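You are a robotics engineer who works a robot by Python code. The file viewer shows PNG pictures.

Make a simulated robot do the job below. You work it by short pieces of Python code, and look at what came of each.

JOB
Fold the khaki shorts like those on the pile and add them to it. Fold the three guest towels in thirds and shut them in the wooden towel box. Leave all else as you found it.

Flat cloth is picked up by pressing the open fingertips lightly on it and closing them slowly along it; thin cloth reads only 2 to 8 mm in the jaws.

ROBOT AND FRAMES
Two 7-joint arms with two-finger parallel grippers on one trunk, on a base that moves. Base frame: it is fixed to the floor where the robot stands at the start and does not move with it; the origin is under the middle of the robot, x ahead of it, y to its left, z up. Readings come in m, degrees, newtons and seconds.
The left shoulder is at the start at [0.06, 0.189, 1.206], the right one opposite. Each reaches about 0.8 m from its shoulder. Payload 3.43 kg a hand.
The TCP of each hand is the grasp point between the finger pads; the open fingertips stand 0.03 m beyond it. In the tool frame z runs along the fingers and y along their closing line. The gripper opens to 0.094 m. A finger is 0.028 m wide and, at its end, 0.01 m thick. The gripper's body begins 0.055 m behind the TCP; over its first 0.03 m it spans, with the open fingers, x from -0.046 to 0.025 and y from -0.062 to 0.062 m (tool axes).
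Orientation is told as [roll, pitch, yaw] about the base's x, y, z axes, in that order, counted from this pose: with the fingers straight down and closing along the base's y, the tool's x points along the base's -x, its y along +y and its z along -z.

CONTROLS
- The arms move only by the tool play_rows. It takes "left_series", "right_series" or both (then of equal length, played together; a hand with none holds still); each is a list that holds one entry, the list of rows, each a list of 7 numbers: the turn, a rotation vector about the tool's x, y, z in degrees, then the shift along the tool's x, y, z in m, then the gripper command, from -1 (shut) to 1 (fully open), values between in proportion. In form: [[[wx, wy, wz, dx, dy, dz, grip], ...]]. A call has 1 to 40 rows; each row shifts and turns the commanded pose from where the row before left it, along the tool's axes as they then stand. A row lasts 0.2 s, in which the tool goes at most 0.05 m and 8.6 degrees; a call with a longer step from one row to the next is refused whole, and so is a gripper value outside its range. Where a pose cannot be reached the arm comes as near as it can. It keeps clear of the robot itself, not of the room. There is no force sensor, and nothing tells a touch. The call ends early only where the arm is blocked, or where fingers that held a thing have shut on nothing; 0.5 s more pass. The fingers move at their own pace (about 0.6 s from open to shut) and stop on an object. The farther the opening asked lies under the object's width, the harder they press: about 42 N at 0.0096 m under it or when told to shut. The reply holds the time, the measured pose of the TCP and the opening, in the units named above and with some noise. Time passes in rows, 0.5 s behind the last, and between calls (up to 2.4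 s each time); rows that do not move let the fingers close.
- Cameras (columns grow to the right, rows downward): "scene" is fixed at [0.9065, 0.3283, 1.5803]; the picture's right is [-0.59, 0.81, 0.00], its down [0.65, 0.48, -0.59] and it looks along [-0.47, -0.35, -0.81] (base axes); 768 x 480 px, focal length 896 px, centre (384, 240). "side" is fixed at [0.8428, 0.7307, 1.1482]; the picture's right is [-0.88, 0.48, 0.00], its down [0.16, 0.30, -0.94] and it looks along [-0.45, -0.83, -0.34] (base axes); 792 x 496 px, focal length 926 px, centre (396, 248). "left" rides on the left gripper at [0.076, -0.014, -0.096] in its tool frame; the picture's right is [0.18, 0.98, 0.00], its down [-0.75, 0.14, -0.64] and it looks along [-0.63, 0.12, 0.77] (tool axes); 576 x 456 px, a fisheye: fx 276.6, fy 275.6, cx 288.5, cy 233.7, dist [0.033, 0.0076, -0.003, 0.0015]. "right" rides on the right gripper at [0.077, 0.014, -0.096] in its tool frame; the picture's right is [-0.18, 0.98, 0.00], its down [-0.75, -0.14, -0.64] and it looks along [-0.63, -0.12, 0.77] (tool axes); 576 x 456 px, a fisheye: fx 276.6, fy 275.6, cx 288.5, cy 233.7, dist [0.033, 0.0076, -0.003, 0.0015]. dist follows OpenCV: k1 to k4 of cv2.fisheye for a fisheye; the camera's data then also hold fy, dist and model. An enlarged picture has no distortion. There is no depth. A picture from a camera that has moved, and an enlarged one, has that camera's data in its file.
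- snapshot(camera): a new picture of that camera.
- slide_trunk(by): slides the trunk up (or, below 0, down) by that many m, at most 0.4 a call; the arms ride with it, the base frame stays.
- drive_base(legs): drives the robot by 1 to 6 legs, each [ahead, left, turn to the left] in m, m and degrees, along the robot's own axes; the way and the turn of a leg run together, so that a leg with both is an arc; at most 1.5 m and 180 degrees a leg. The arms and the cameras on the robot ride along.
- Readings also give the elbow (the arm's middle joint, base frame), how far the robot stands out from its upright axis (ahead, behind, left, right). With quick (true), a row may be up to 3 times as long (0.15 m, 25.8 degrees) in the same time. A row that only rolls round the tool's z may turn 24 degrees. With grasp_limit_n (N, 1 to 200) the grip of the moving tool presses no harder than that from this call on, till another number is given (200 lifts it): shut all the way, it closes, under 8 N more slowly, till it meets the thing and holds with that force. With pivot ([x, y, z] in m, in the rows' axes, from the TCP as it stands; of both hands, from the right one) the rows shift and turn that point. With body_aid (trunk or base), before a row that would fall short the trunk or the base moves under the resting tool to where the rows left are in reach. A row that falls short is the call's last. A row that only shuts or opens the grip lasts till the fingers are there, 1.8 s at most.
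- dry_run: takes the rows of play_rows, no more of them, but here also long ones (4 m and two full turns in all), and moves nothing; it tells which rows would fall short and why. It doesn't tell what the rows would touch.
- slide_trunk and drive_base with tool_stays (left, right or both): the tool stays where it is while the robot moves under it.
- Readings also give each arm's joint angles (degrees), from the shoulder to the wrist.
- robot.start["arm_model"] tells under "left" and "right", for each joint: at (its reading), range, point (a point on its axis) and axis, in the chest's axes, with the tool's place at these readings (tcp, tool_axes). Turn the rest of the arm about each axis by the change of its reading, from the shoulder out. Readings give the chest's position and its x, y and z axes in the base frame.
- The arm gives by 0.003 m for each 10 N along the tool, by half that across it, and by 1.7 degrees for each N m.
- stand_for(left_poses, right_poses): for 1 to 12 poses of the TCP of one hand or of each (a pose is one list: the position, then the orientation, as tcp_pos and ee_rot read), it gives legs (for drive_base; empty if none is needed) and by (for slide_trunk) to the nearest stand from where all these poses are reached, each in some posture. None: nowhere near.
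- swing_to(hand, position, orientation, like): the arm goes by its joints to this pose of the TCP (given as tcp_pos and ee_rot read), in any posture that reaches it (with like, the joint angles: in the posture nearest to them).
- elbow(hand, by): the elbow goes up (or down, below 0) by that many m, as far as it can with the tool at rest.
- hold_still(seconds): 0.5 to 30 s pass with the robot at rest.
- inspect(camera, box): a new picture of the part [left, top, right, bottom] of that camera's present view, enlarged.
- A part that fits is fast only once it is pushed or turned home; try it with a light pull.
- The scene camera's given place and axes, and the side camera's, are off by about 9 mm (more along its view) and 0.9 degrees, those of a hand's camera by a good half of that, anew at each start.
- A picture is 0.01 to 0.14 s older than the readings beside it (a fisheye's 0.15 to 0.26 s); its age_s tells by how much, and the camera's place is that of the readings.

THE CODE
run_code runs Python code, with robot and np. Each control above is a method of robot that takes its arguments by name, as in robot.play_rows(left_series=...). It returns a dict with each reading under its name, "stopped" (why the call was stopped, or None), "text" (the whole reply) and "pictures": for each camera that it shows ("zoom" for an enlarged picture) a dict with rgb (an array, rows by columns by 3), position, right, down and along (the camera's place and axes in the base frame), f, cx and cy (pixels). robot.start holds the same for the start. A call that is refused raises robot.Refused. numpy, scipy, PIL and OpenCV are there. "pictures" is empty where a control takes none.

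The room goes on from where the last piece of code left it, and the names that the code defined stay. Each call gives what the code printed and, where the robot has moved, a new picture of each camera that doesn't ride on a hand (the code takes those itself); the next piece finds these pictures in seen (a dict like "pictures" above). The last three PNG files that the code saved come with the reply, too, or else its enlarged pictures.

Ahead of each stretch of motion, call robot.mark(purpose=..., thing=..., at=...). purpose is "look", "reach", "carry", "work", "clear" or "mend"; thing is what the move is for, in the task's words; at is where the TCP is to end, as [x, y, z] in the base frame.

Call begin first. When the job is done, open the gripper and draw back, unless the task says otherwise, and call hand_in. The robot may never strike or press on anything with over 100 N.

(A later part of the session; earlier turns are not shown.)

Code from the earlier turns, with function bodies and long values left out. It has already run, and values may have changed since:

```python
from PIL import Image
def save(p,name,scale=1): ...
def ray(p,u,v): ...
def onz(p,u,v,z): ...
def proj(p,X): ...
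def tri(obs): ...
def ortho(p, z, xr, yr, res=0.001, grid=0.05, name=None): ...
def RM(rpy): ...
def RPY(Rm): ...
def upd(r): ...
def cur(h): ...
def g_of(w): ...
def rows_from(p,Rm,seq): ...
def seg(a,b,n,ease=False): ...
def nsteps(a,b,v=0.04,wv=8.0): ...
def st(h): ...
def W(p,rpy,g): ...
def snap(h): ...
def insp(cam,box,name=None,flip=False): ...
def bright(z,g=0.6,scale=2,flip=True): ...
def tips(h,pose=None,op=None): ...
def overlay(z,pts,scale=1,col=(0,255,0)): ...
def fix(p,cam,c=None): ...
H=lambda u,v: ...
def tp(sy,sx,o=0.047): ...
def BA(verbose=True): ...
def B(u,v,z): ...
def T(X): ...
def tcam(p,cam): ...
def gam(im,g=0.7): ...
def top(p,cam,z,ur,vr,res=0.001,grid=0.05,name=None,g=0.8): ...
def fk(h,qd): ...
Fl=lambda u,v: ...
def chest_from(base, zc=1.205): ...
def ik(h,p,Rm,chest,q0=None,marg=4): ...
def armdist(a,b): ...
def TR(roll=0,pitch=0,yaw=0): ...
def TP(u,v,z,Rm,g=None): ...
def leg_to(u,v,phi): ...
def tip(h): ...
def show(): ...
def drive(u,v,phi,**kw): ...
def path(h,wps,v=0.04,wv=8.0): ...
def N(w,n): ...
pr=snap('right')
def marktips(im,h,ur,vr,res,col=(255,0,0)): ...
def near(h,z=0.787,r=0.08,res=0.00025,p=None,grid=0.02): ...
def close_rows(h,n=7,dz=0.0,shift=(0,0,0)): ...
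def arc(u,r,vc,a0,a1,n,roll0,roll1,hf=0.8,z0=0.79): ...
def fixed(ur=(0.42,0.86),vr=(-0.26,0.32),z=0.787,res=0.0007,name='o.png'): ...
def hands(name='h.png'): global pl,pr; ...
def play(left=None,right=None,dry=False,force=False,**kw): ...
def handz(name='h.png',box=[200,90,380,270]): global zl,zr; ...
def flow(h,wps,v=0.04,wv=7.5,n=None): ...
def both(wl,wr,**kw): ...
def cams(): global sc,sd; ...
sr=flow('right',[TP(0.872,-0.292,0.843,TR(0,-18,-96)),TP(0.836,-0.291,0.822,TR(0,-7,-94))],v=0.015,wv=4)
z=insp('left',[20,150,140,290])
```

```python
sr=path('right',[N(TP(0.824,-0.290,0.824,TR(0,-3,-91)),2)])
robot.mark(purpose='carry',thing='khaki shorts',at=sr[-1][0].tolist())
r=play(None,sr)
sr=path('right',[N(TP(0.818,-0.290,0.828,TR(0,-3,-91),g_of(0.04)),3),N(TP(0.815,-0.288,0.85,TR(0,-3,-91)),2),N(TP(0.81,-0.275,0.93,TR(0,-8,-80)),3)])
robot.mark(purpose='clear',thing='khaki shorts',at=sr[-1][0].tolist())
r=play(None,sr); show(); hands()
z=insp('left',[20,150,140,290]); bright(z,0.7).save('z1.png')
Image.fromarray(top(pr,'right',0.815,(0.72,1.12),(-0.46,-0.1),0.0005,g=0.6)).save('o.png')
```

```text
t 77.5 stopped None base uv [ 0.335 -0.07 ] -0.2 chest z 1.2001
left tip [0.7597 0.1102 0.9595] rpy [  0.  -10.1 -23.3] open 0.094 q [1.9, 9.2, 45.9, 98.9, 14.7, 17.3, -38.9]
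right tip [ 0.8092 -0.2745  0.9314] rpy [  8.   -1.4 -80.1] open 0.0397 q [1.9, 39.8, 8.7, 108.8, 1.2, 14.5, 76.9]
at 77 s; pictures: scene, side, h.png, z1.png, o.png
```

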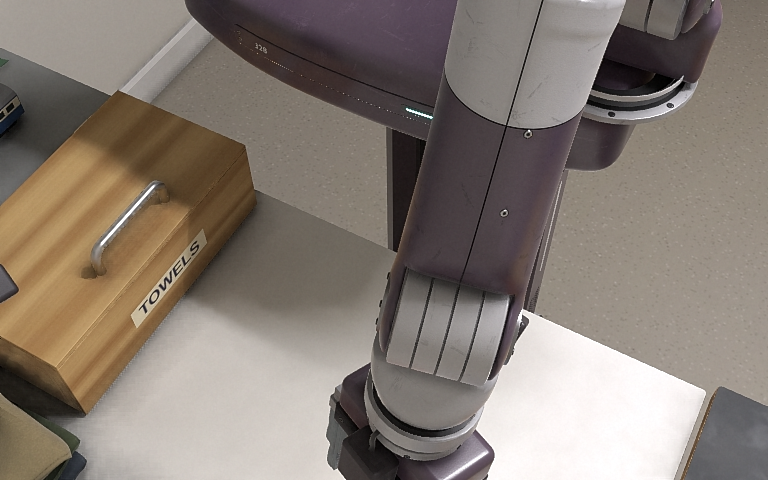

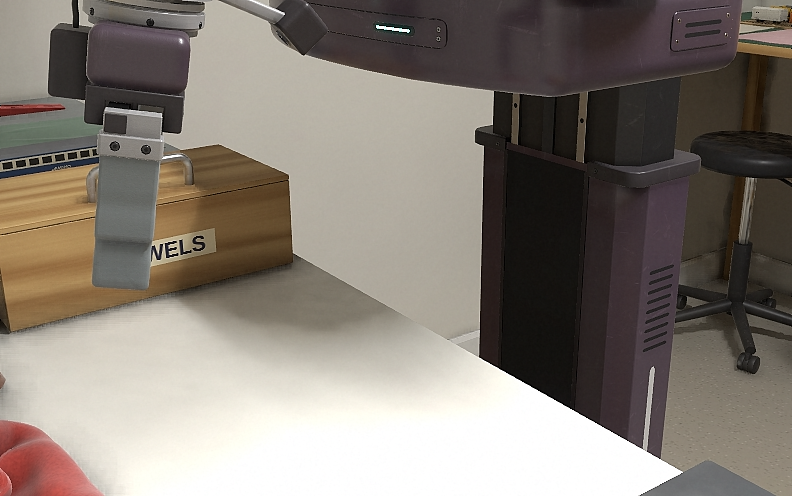

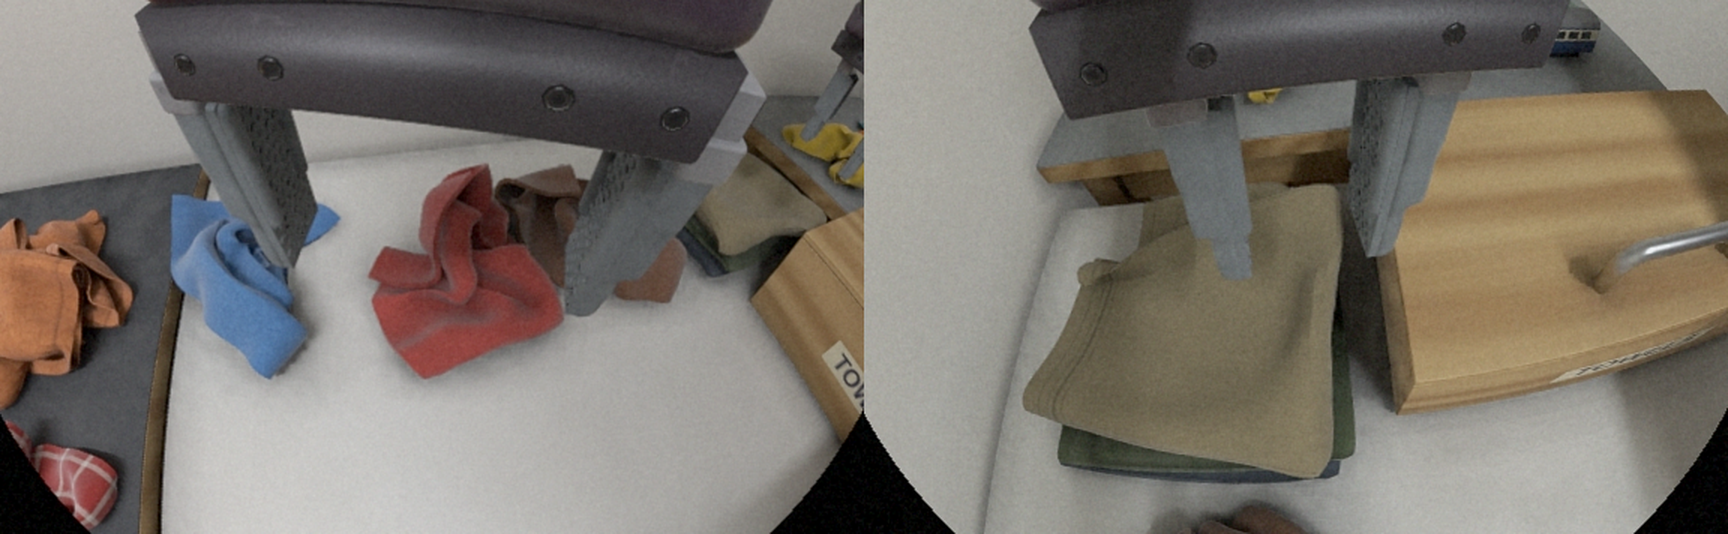

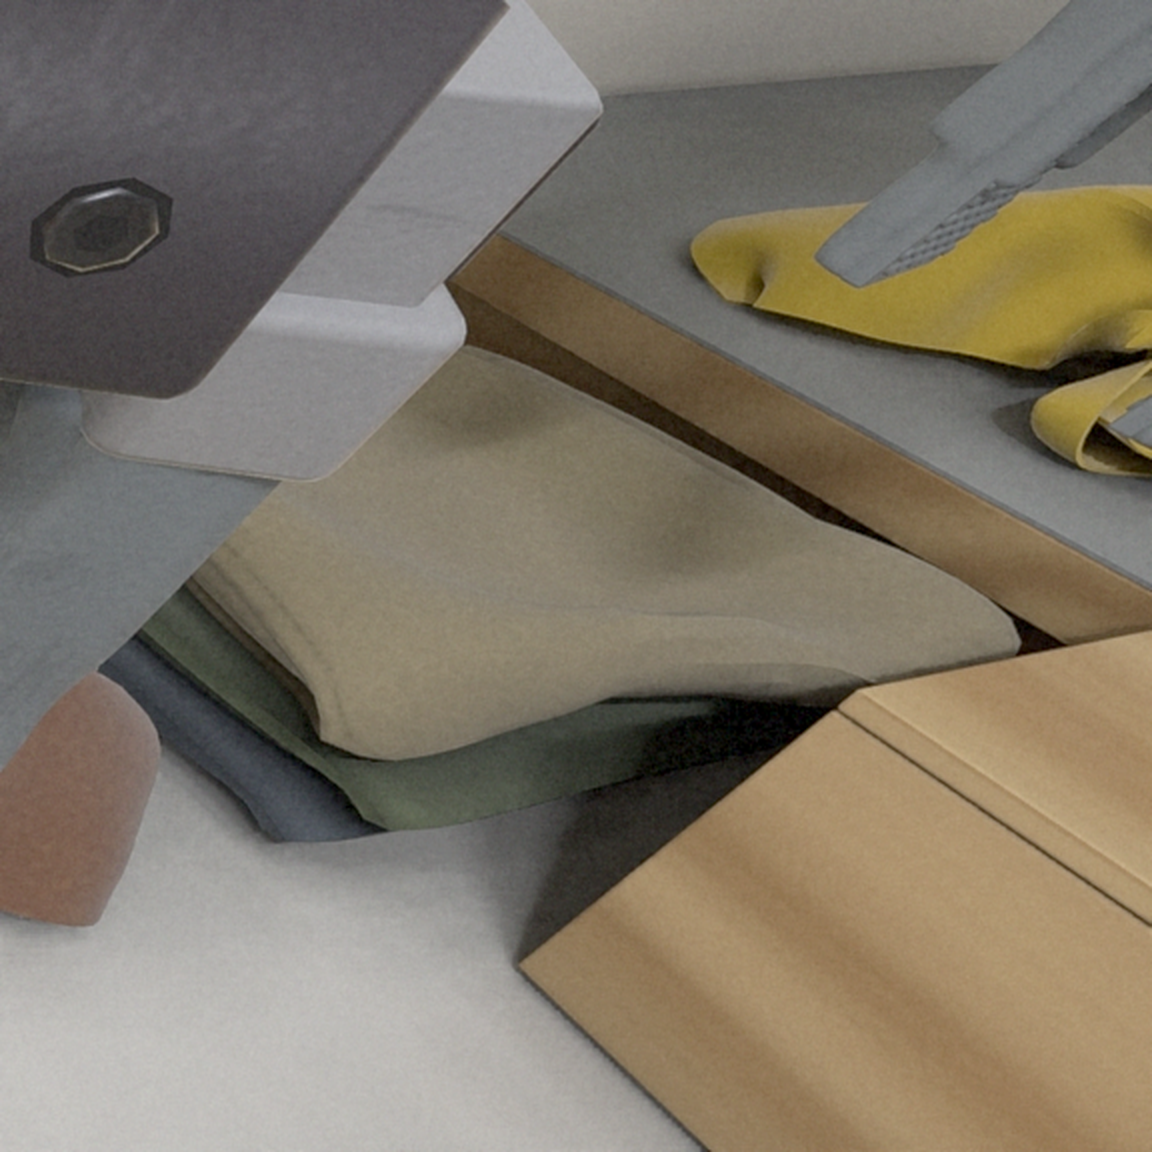

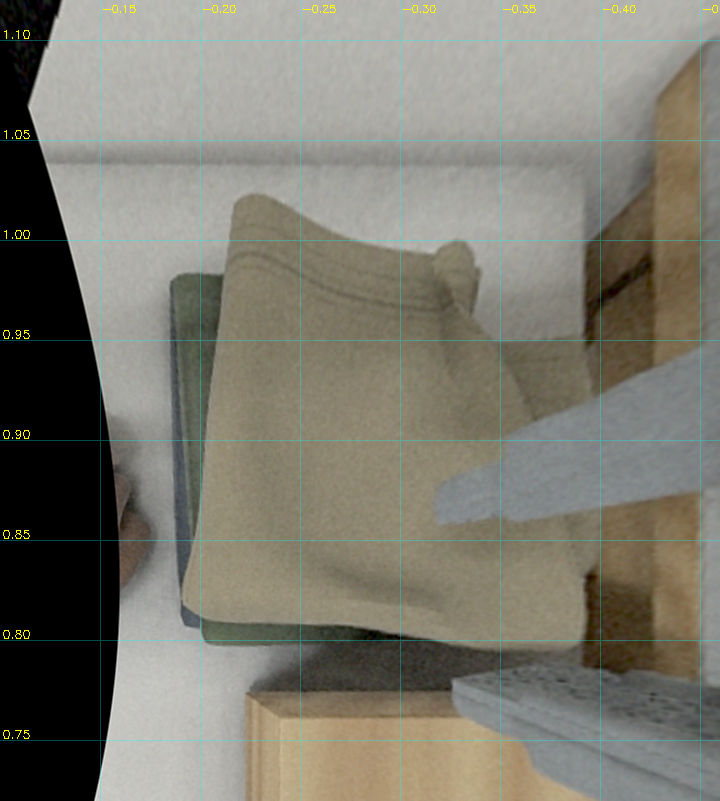

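```python
zs=insp('scene',[40,140,232,300]); zd=insp('side',[60,120,260,240]); 
bright(zs,0.8,2,False).save('za.png'); bright(zd,0.8,2,False).save('zb.png')
zr=insp('right',[0,130,230,360]); bright(zr,0.7,2,True).save('zc.png')
```

```text
at 77 s; pictures: za.png, zb.png, zc.png
```

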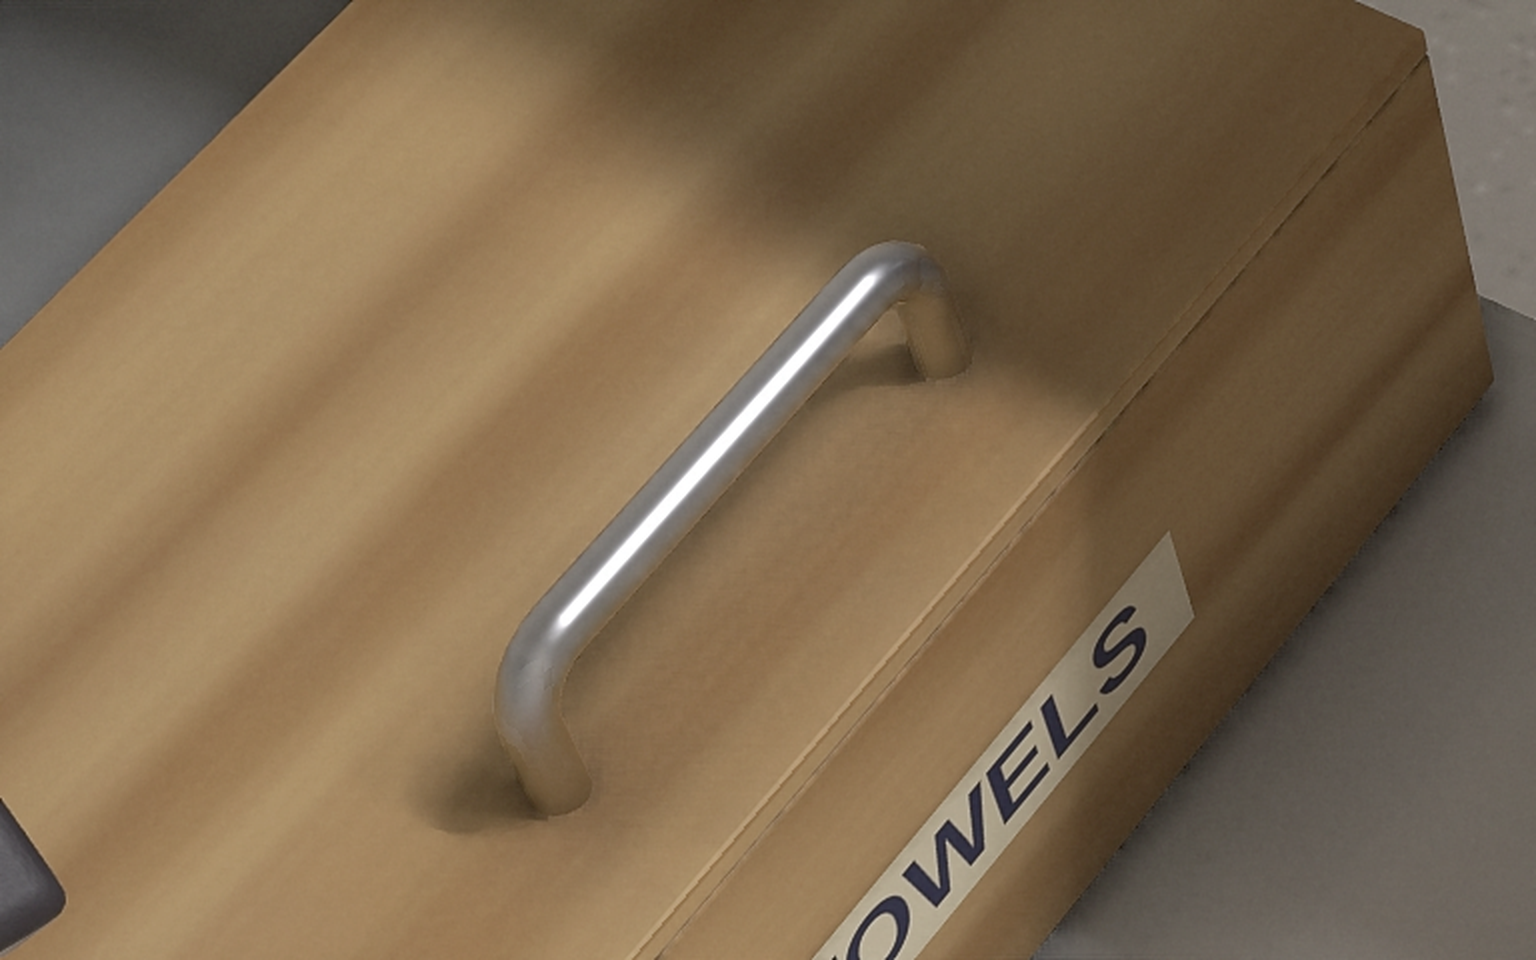

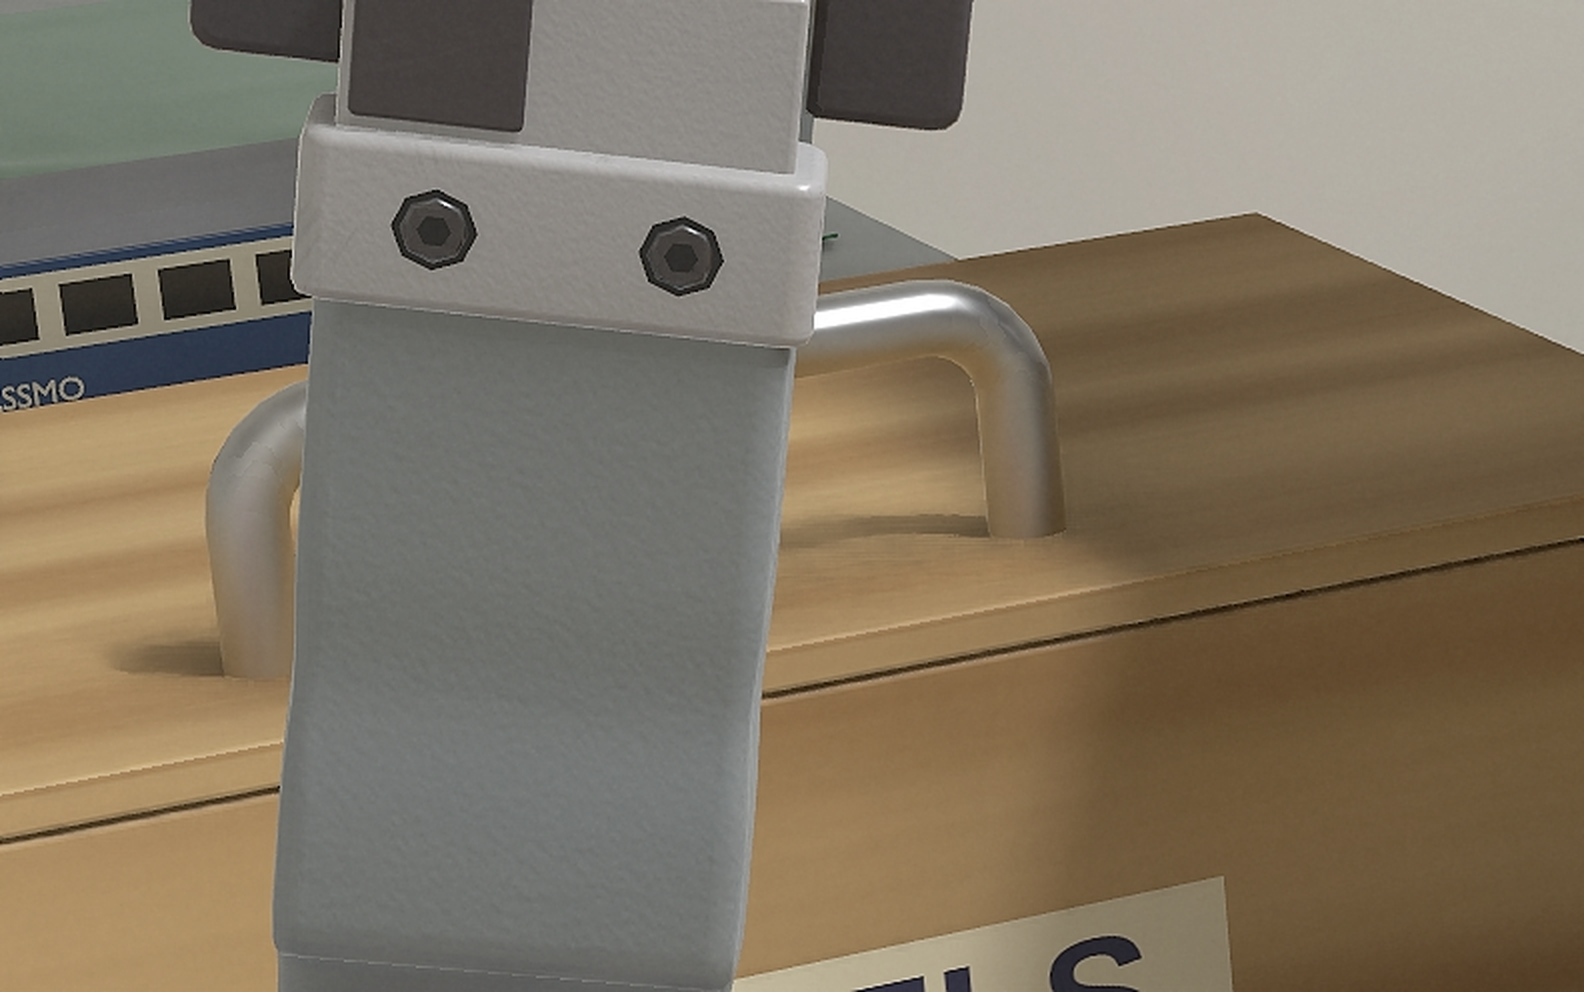

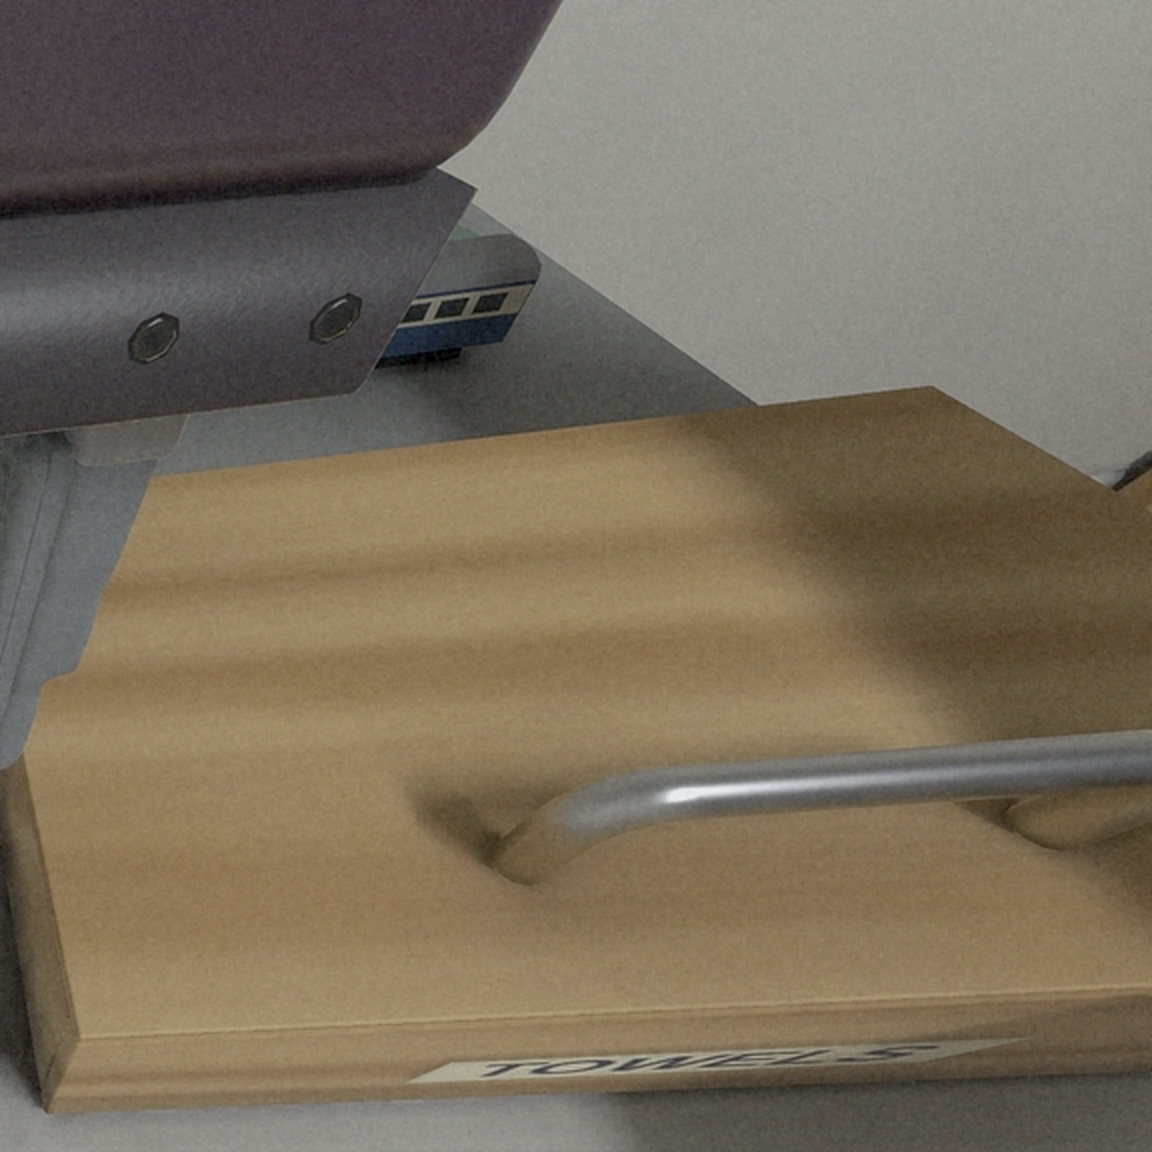

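```python
s_,d_,r_=tcam(zs,'scene'),tcam(zd,'side'),tcam(zr,'right')
print('far post',tri([(s_,*H(558,790)),(d_,*H(262,668))]),'near post',tri([(s_,*H(941,357)),(d_,*H(1026,527))]))
# bar height: ray onto the plane v=const
def onv(p,u,v,vv):
    o,d=ray(p,u,v); return o+d*(vv-o[1])/d[1]
def onu(p,u,v,uu):
    o,d=ray(p,u,v); return o+d*(uu-o[0])/d[0]
vv=tri([(s_,*H(941,357)),(d_,*H(1026,527))])[0][1]
print('bar',onv(d_,*H(860,328),vv),onv(d_,*H(860,288),vv),onv(s_,*H(720,450),vv))
for zz in(0.882,0.885,0.888):
    print(zz,[onz(r_,*Fl(*uv),zz).round(4) for uv in((80,1038),(933,386),(152,478),(527,858),(1045,825))])
print('bottom',onz(r_,*Fl(48,1112),0.784),'bar',onz(r_,*Fl(900,775),0.915))
print('lid thickness',onv(d_,*H(1200,568),-0.2225),onv(d_,*H(1200,610),-0.2225))
```

```text
far post (array([ 0.6659, -0.2511,  0.8854]), [0.0002, 0.0002]) near post (array([ 0.5672, -0.251 ,  0.885 ]), [0.0003, 0.0003])
bar [ 0.58644988 -0.251       0.91464929] [ 0.58592545 -0.251       0.91973648] [ 0.61452852 -0.251       0.91414906]
0.882 [array([ 0.7708, -0.227 ,  0.882 ]), array([ 0.4795, -0.3939,  0.882 ]), array([ 0.7109, -0.3947,  0.882 ]), array([ 0.6698, -0.2576,  0.882 ]), array([ 0.5731, -0.2572,  0.882 ])]
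0.885 [array([ 0.7712, -0.2264,  0.885 ]), array([ 0.4849, -0.3905,  0.885 ]), array([ 0.7123, -0.3913,  0.885 ]), array([ 0.6719, -0.2565,  0.885 ]), array([ 0.5769, -0.2561,  0.885 ])]
0.888 [array([ 0.7716, -0.2258,  0.888 ]), array([ 0.4903, -0.3871,  0.888 ]), array([ 0.7138, -0.3878,  0.888 ]), array([ 0.6741, -0.2553,  0.888 ]), array([ 0.5807, -0.255 ,  0.888 ])]
bottom [ 0.77058361 -0.22656781  0.784     ] bar [ 0.62747803 -0.25554897  0.915     ]
lid thickness [ 0.55605559 -0.2225      0.88433072] [ 0.55653746 -0.2225      0.87887149]
at 77 s; pictures: none, as the robot has not moved
```

```python
HU,HV,HZ=0.623,-0.393,0.8795
def lidpose(th,roll,g=None,back=0.0):
    a=np.radians(th); dv,dz=0.137,0.035
    v=HV+dv*np.cos(a)-dz*np.sin(a); z=HZ+dv*np.sin(a)+dz*np.cos(a)
    Rm=TR(roll)
    return (B(HU,v,z)+Rm[:,2]*(0.013-0.03-back),Rm,g)
sr=flow('right',[TP(0.72,-0.26,0.965,TR(-4,-3,-40)),lidpose(0,-10,g_of(0.04),0.045),lidpose(0,-10,g_of(0.036))],v=0.03)
robot.mark(purpose='reach',thing='wooden towel box lid',at=sr[-1][0].tolist())
r=play(None,sr); show(); handz()
```

```text
t 80.9 stopped None base uv [ 0.335 -0.07 ] -0.2 chest z 1.2002
left tip [0.7596 0.1104 0.9594] rpy [ -0.1 -10.1 -23.3] open 0.094 q [1.9, 9.3, 45.8, 98.8, 14.6, 17.3, -38.8]
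right tip [ 0.6214 -0.2573  0.903 ] rpy [-9.9  0.2 -0.3] open 0.0356 q [-11.2, 9.8, 51.2, 116.1, -62.9, 10.9, 74.2]
at 81 s; pictures: scene, side, h.png
```

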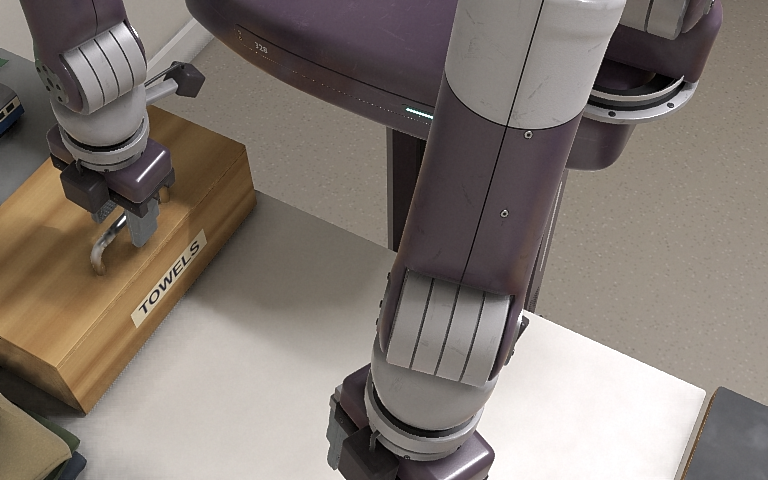

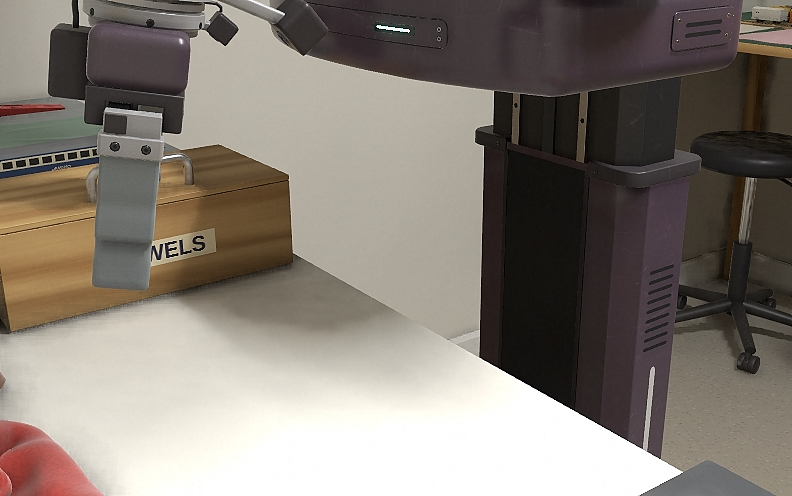

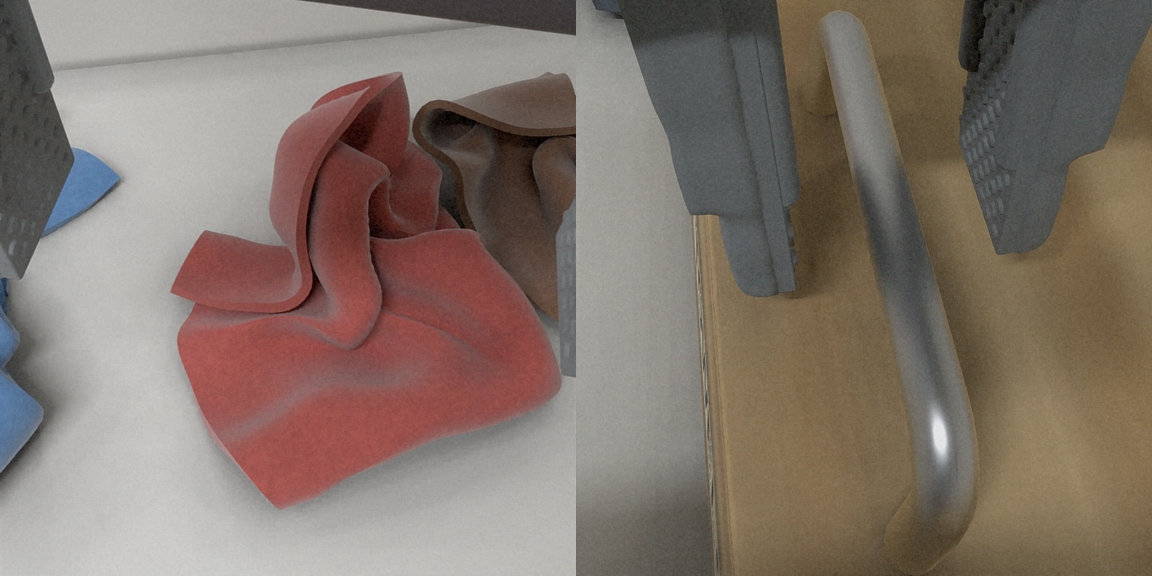

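```python
robot.mark(purpose='work',thing='wooden towel box lid',at=lidpose(100,50)[0].tolist())
a=st('right')
sr=[(a[0],a[1],-1.)]+[lidpose(t,-10+0.6*t,-1.) for t in (2,6,12,18,25)]
r=play(None,sr,grasp_limit_n=22); show(); hands()
print('cmd tip',T(sr[-1][0]+sr[-1][1][:,2]*0.03))
```

```text
t 84.6 stopped None base uv [ 0.335 -0.07 ] -0.2 chest z 1.1994
left tip [0.7593 0.1104 0.9595] rpy [ -0.1 -10.1 -23.3] open 0.094 q [1.9, 9.4, 45.4, 99.1, 14.6, 17.4, -38.8]
right tip [ 0.6206 -0.2805  0.9571] rpy [5.1 0.  0.3] open 0.0097 q [10.0, 3.8, 39.0, 126.4, 23.5, 12.7, -33.3]
cmd tip [ 0.623      -0.28249445  0.95616894]
at 85 s; pictures: scene, side, h.png
```

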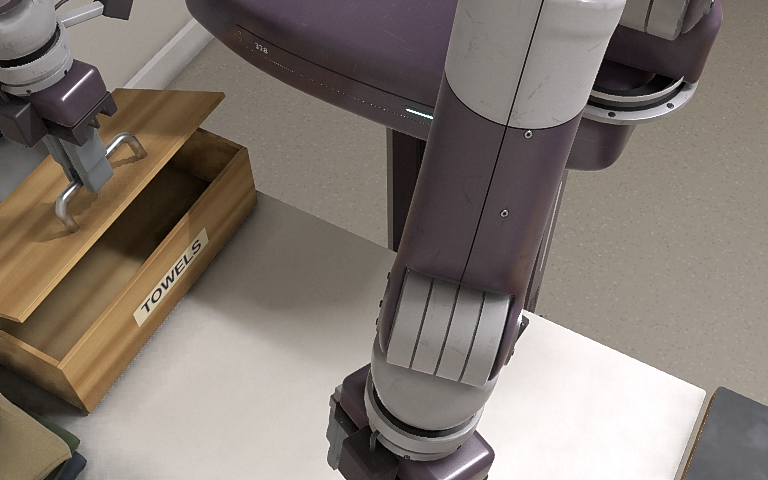

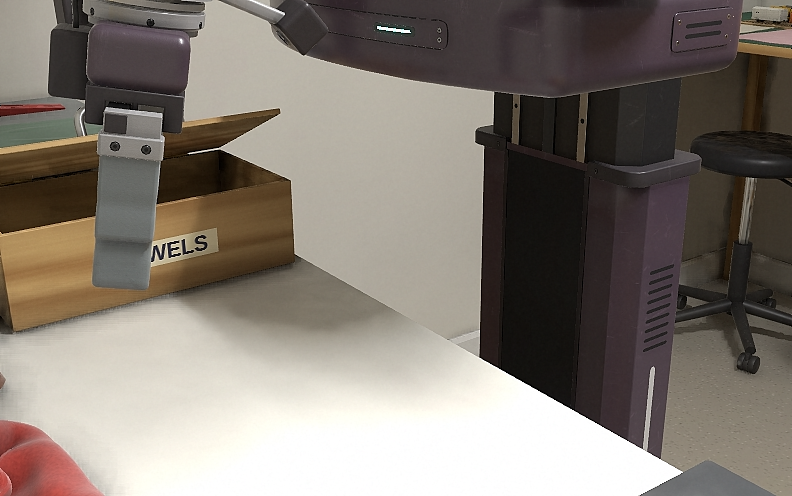

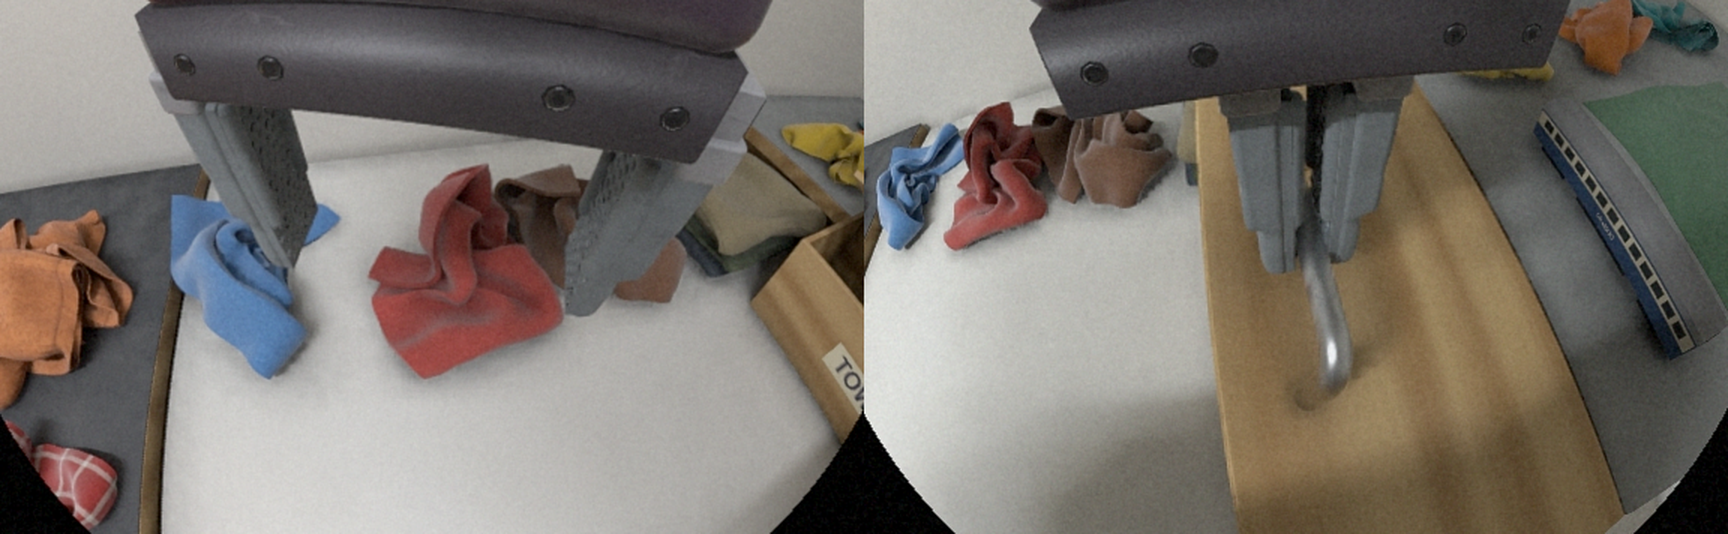

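```python
sr=[lidpose(t,-10+0.6*t,-1.) for t in (33,42,51,60,69,78,86,92,96)]
r=play(None,sr); show(); hands()
print('cmd tip',T(sr[-1][0]+sr[-1][1][:,2]*0.03))
```

```text
Traceback (most recent call last):
  File "code43", line 3, in <module>
    r=play(None,sr); show(); hands()
  File "code24", line 7, in play
    if 'fall short' in t: raise RuntimeError(t)
                          ^^^^^^^^^^^^^^^^^^^^^
RuntimeError: right hand would fall short: row 7, 8, 9 (row 7: joint 6 at its end (1 is at the shoulder); short by 0.022 m and 5.0 degrees; another posture of the arm reaches the last pose; with body_aid the robot looks for a place from which the rows are in reach)
at 85 s; pictures: scene, side
```

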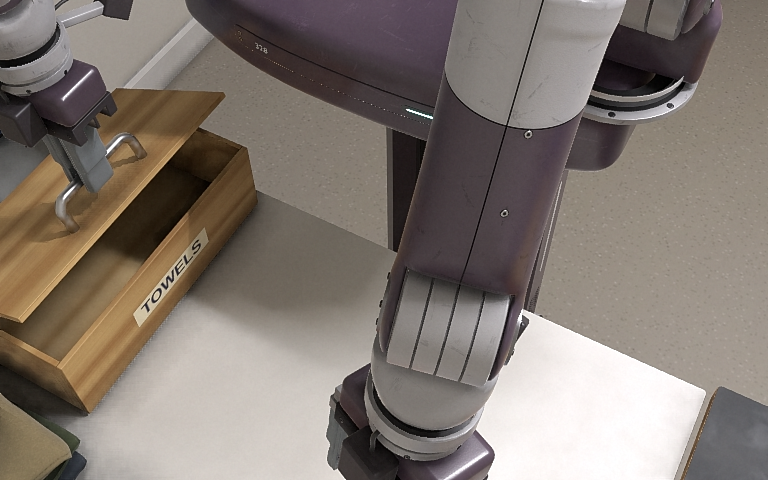

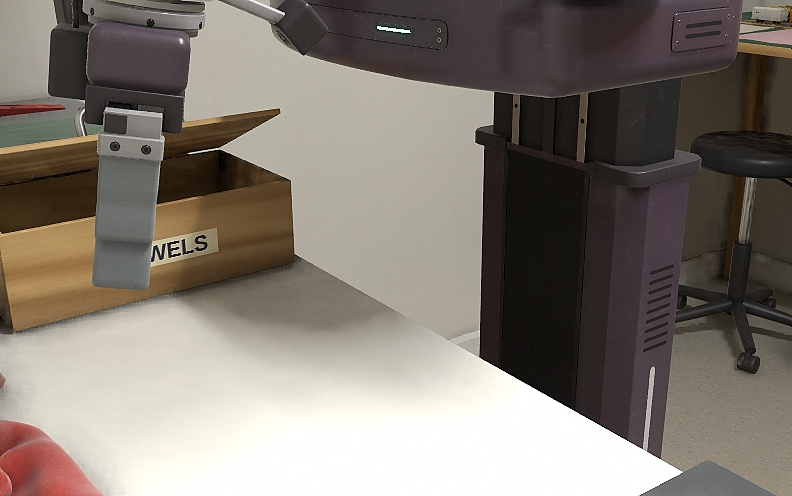

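```python
def lroll(t): return float(np.interp(t,[0,25,70,105],[-10,5,22,22]))
print(play(None,[lidpose(t,lroll(t),-1.) for t in (33,42,51,60,69,78,86,92,96,100,105,110)],dry=True))
sr=[lidpose(t,lroll(t),-1.) for t in (33,42,51,60,69,78,86,92,96)]
r=play(None,sr); show(); hands()
print('cmd tip',T(sr[-1][0]+sr[-1][1][:,2]*0.03))
```

```text
every row is in reach
t 86.9 stopped None base uv [ 0.335 -0.07 ] -0.2 chest z 1.1993
left tip [0.7587 0.1097 0.9599] rpy [  0.  -10.1 -23.3] open 0.094 q [1.9, 9.4, 45.4, 99.1, 14.6, 17.4, -38.8]
right tip [ 0.6206 -0.4375  1.0031] rpy [22.3 -0.1  0. ] open 0.0097 q [49.5, 15.0, 31.5, 103.0, 19.0, 49.3, -64.4]
cmd tip [ 0.623      -0.43725878  1.00003761]
at 87 s; pictures: scene, side, h.png
```

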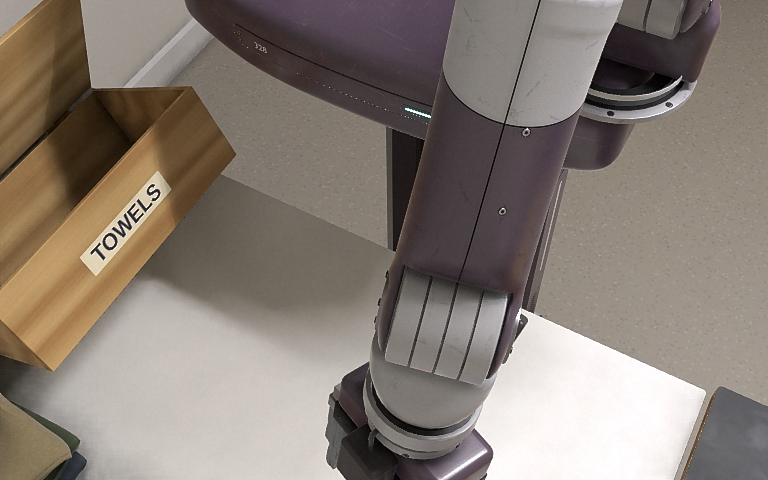

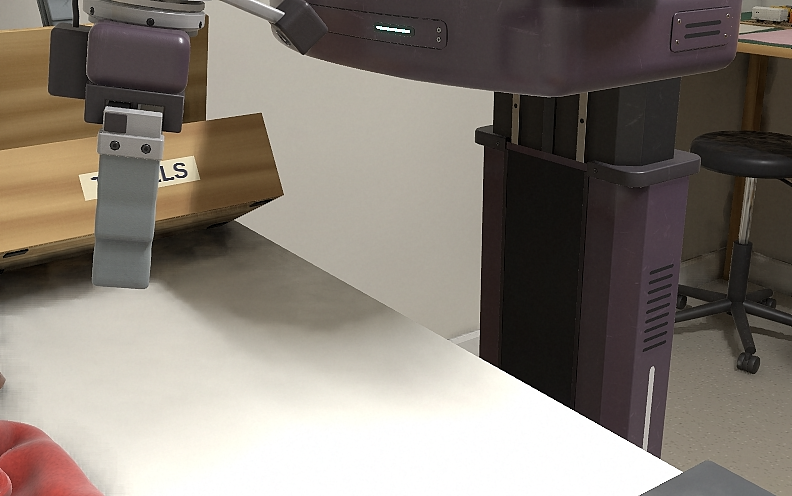

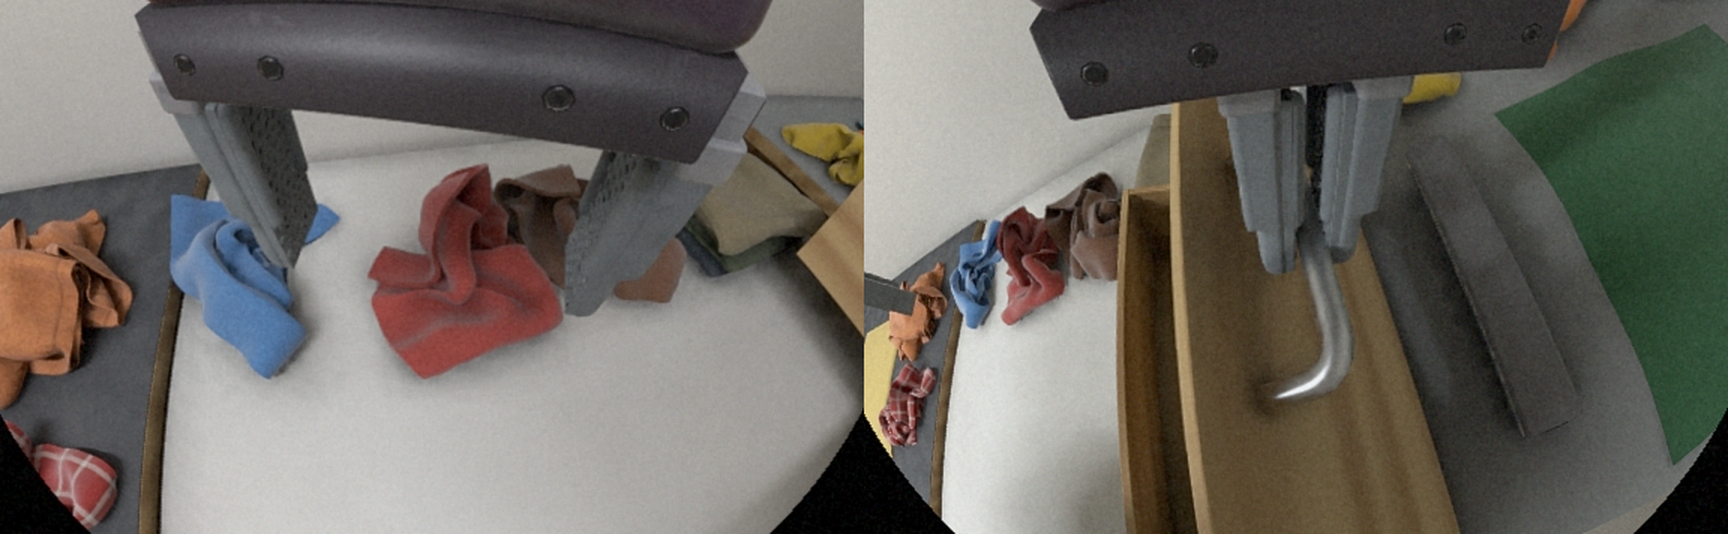

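```python
zs=insp('scene',[0,0,300,240]); zd=insp('side',[160,0,340,250])
bright(zs,0.7,2,False).save('za.png'); bright(zd,0.7,2,False).save('zb.png')
zr=insp('right',[130,0,430,300]); bright(zr,0.6,2,True).save('zc.png')
```

```text
at 87 s; pictures: za.png, zb.png, zc.png
```

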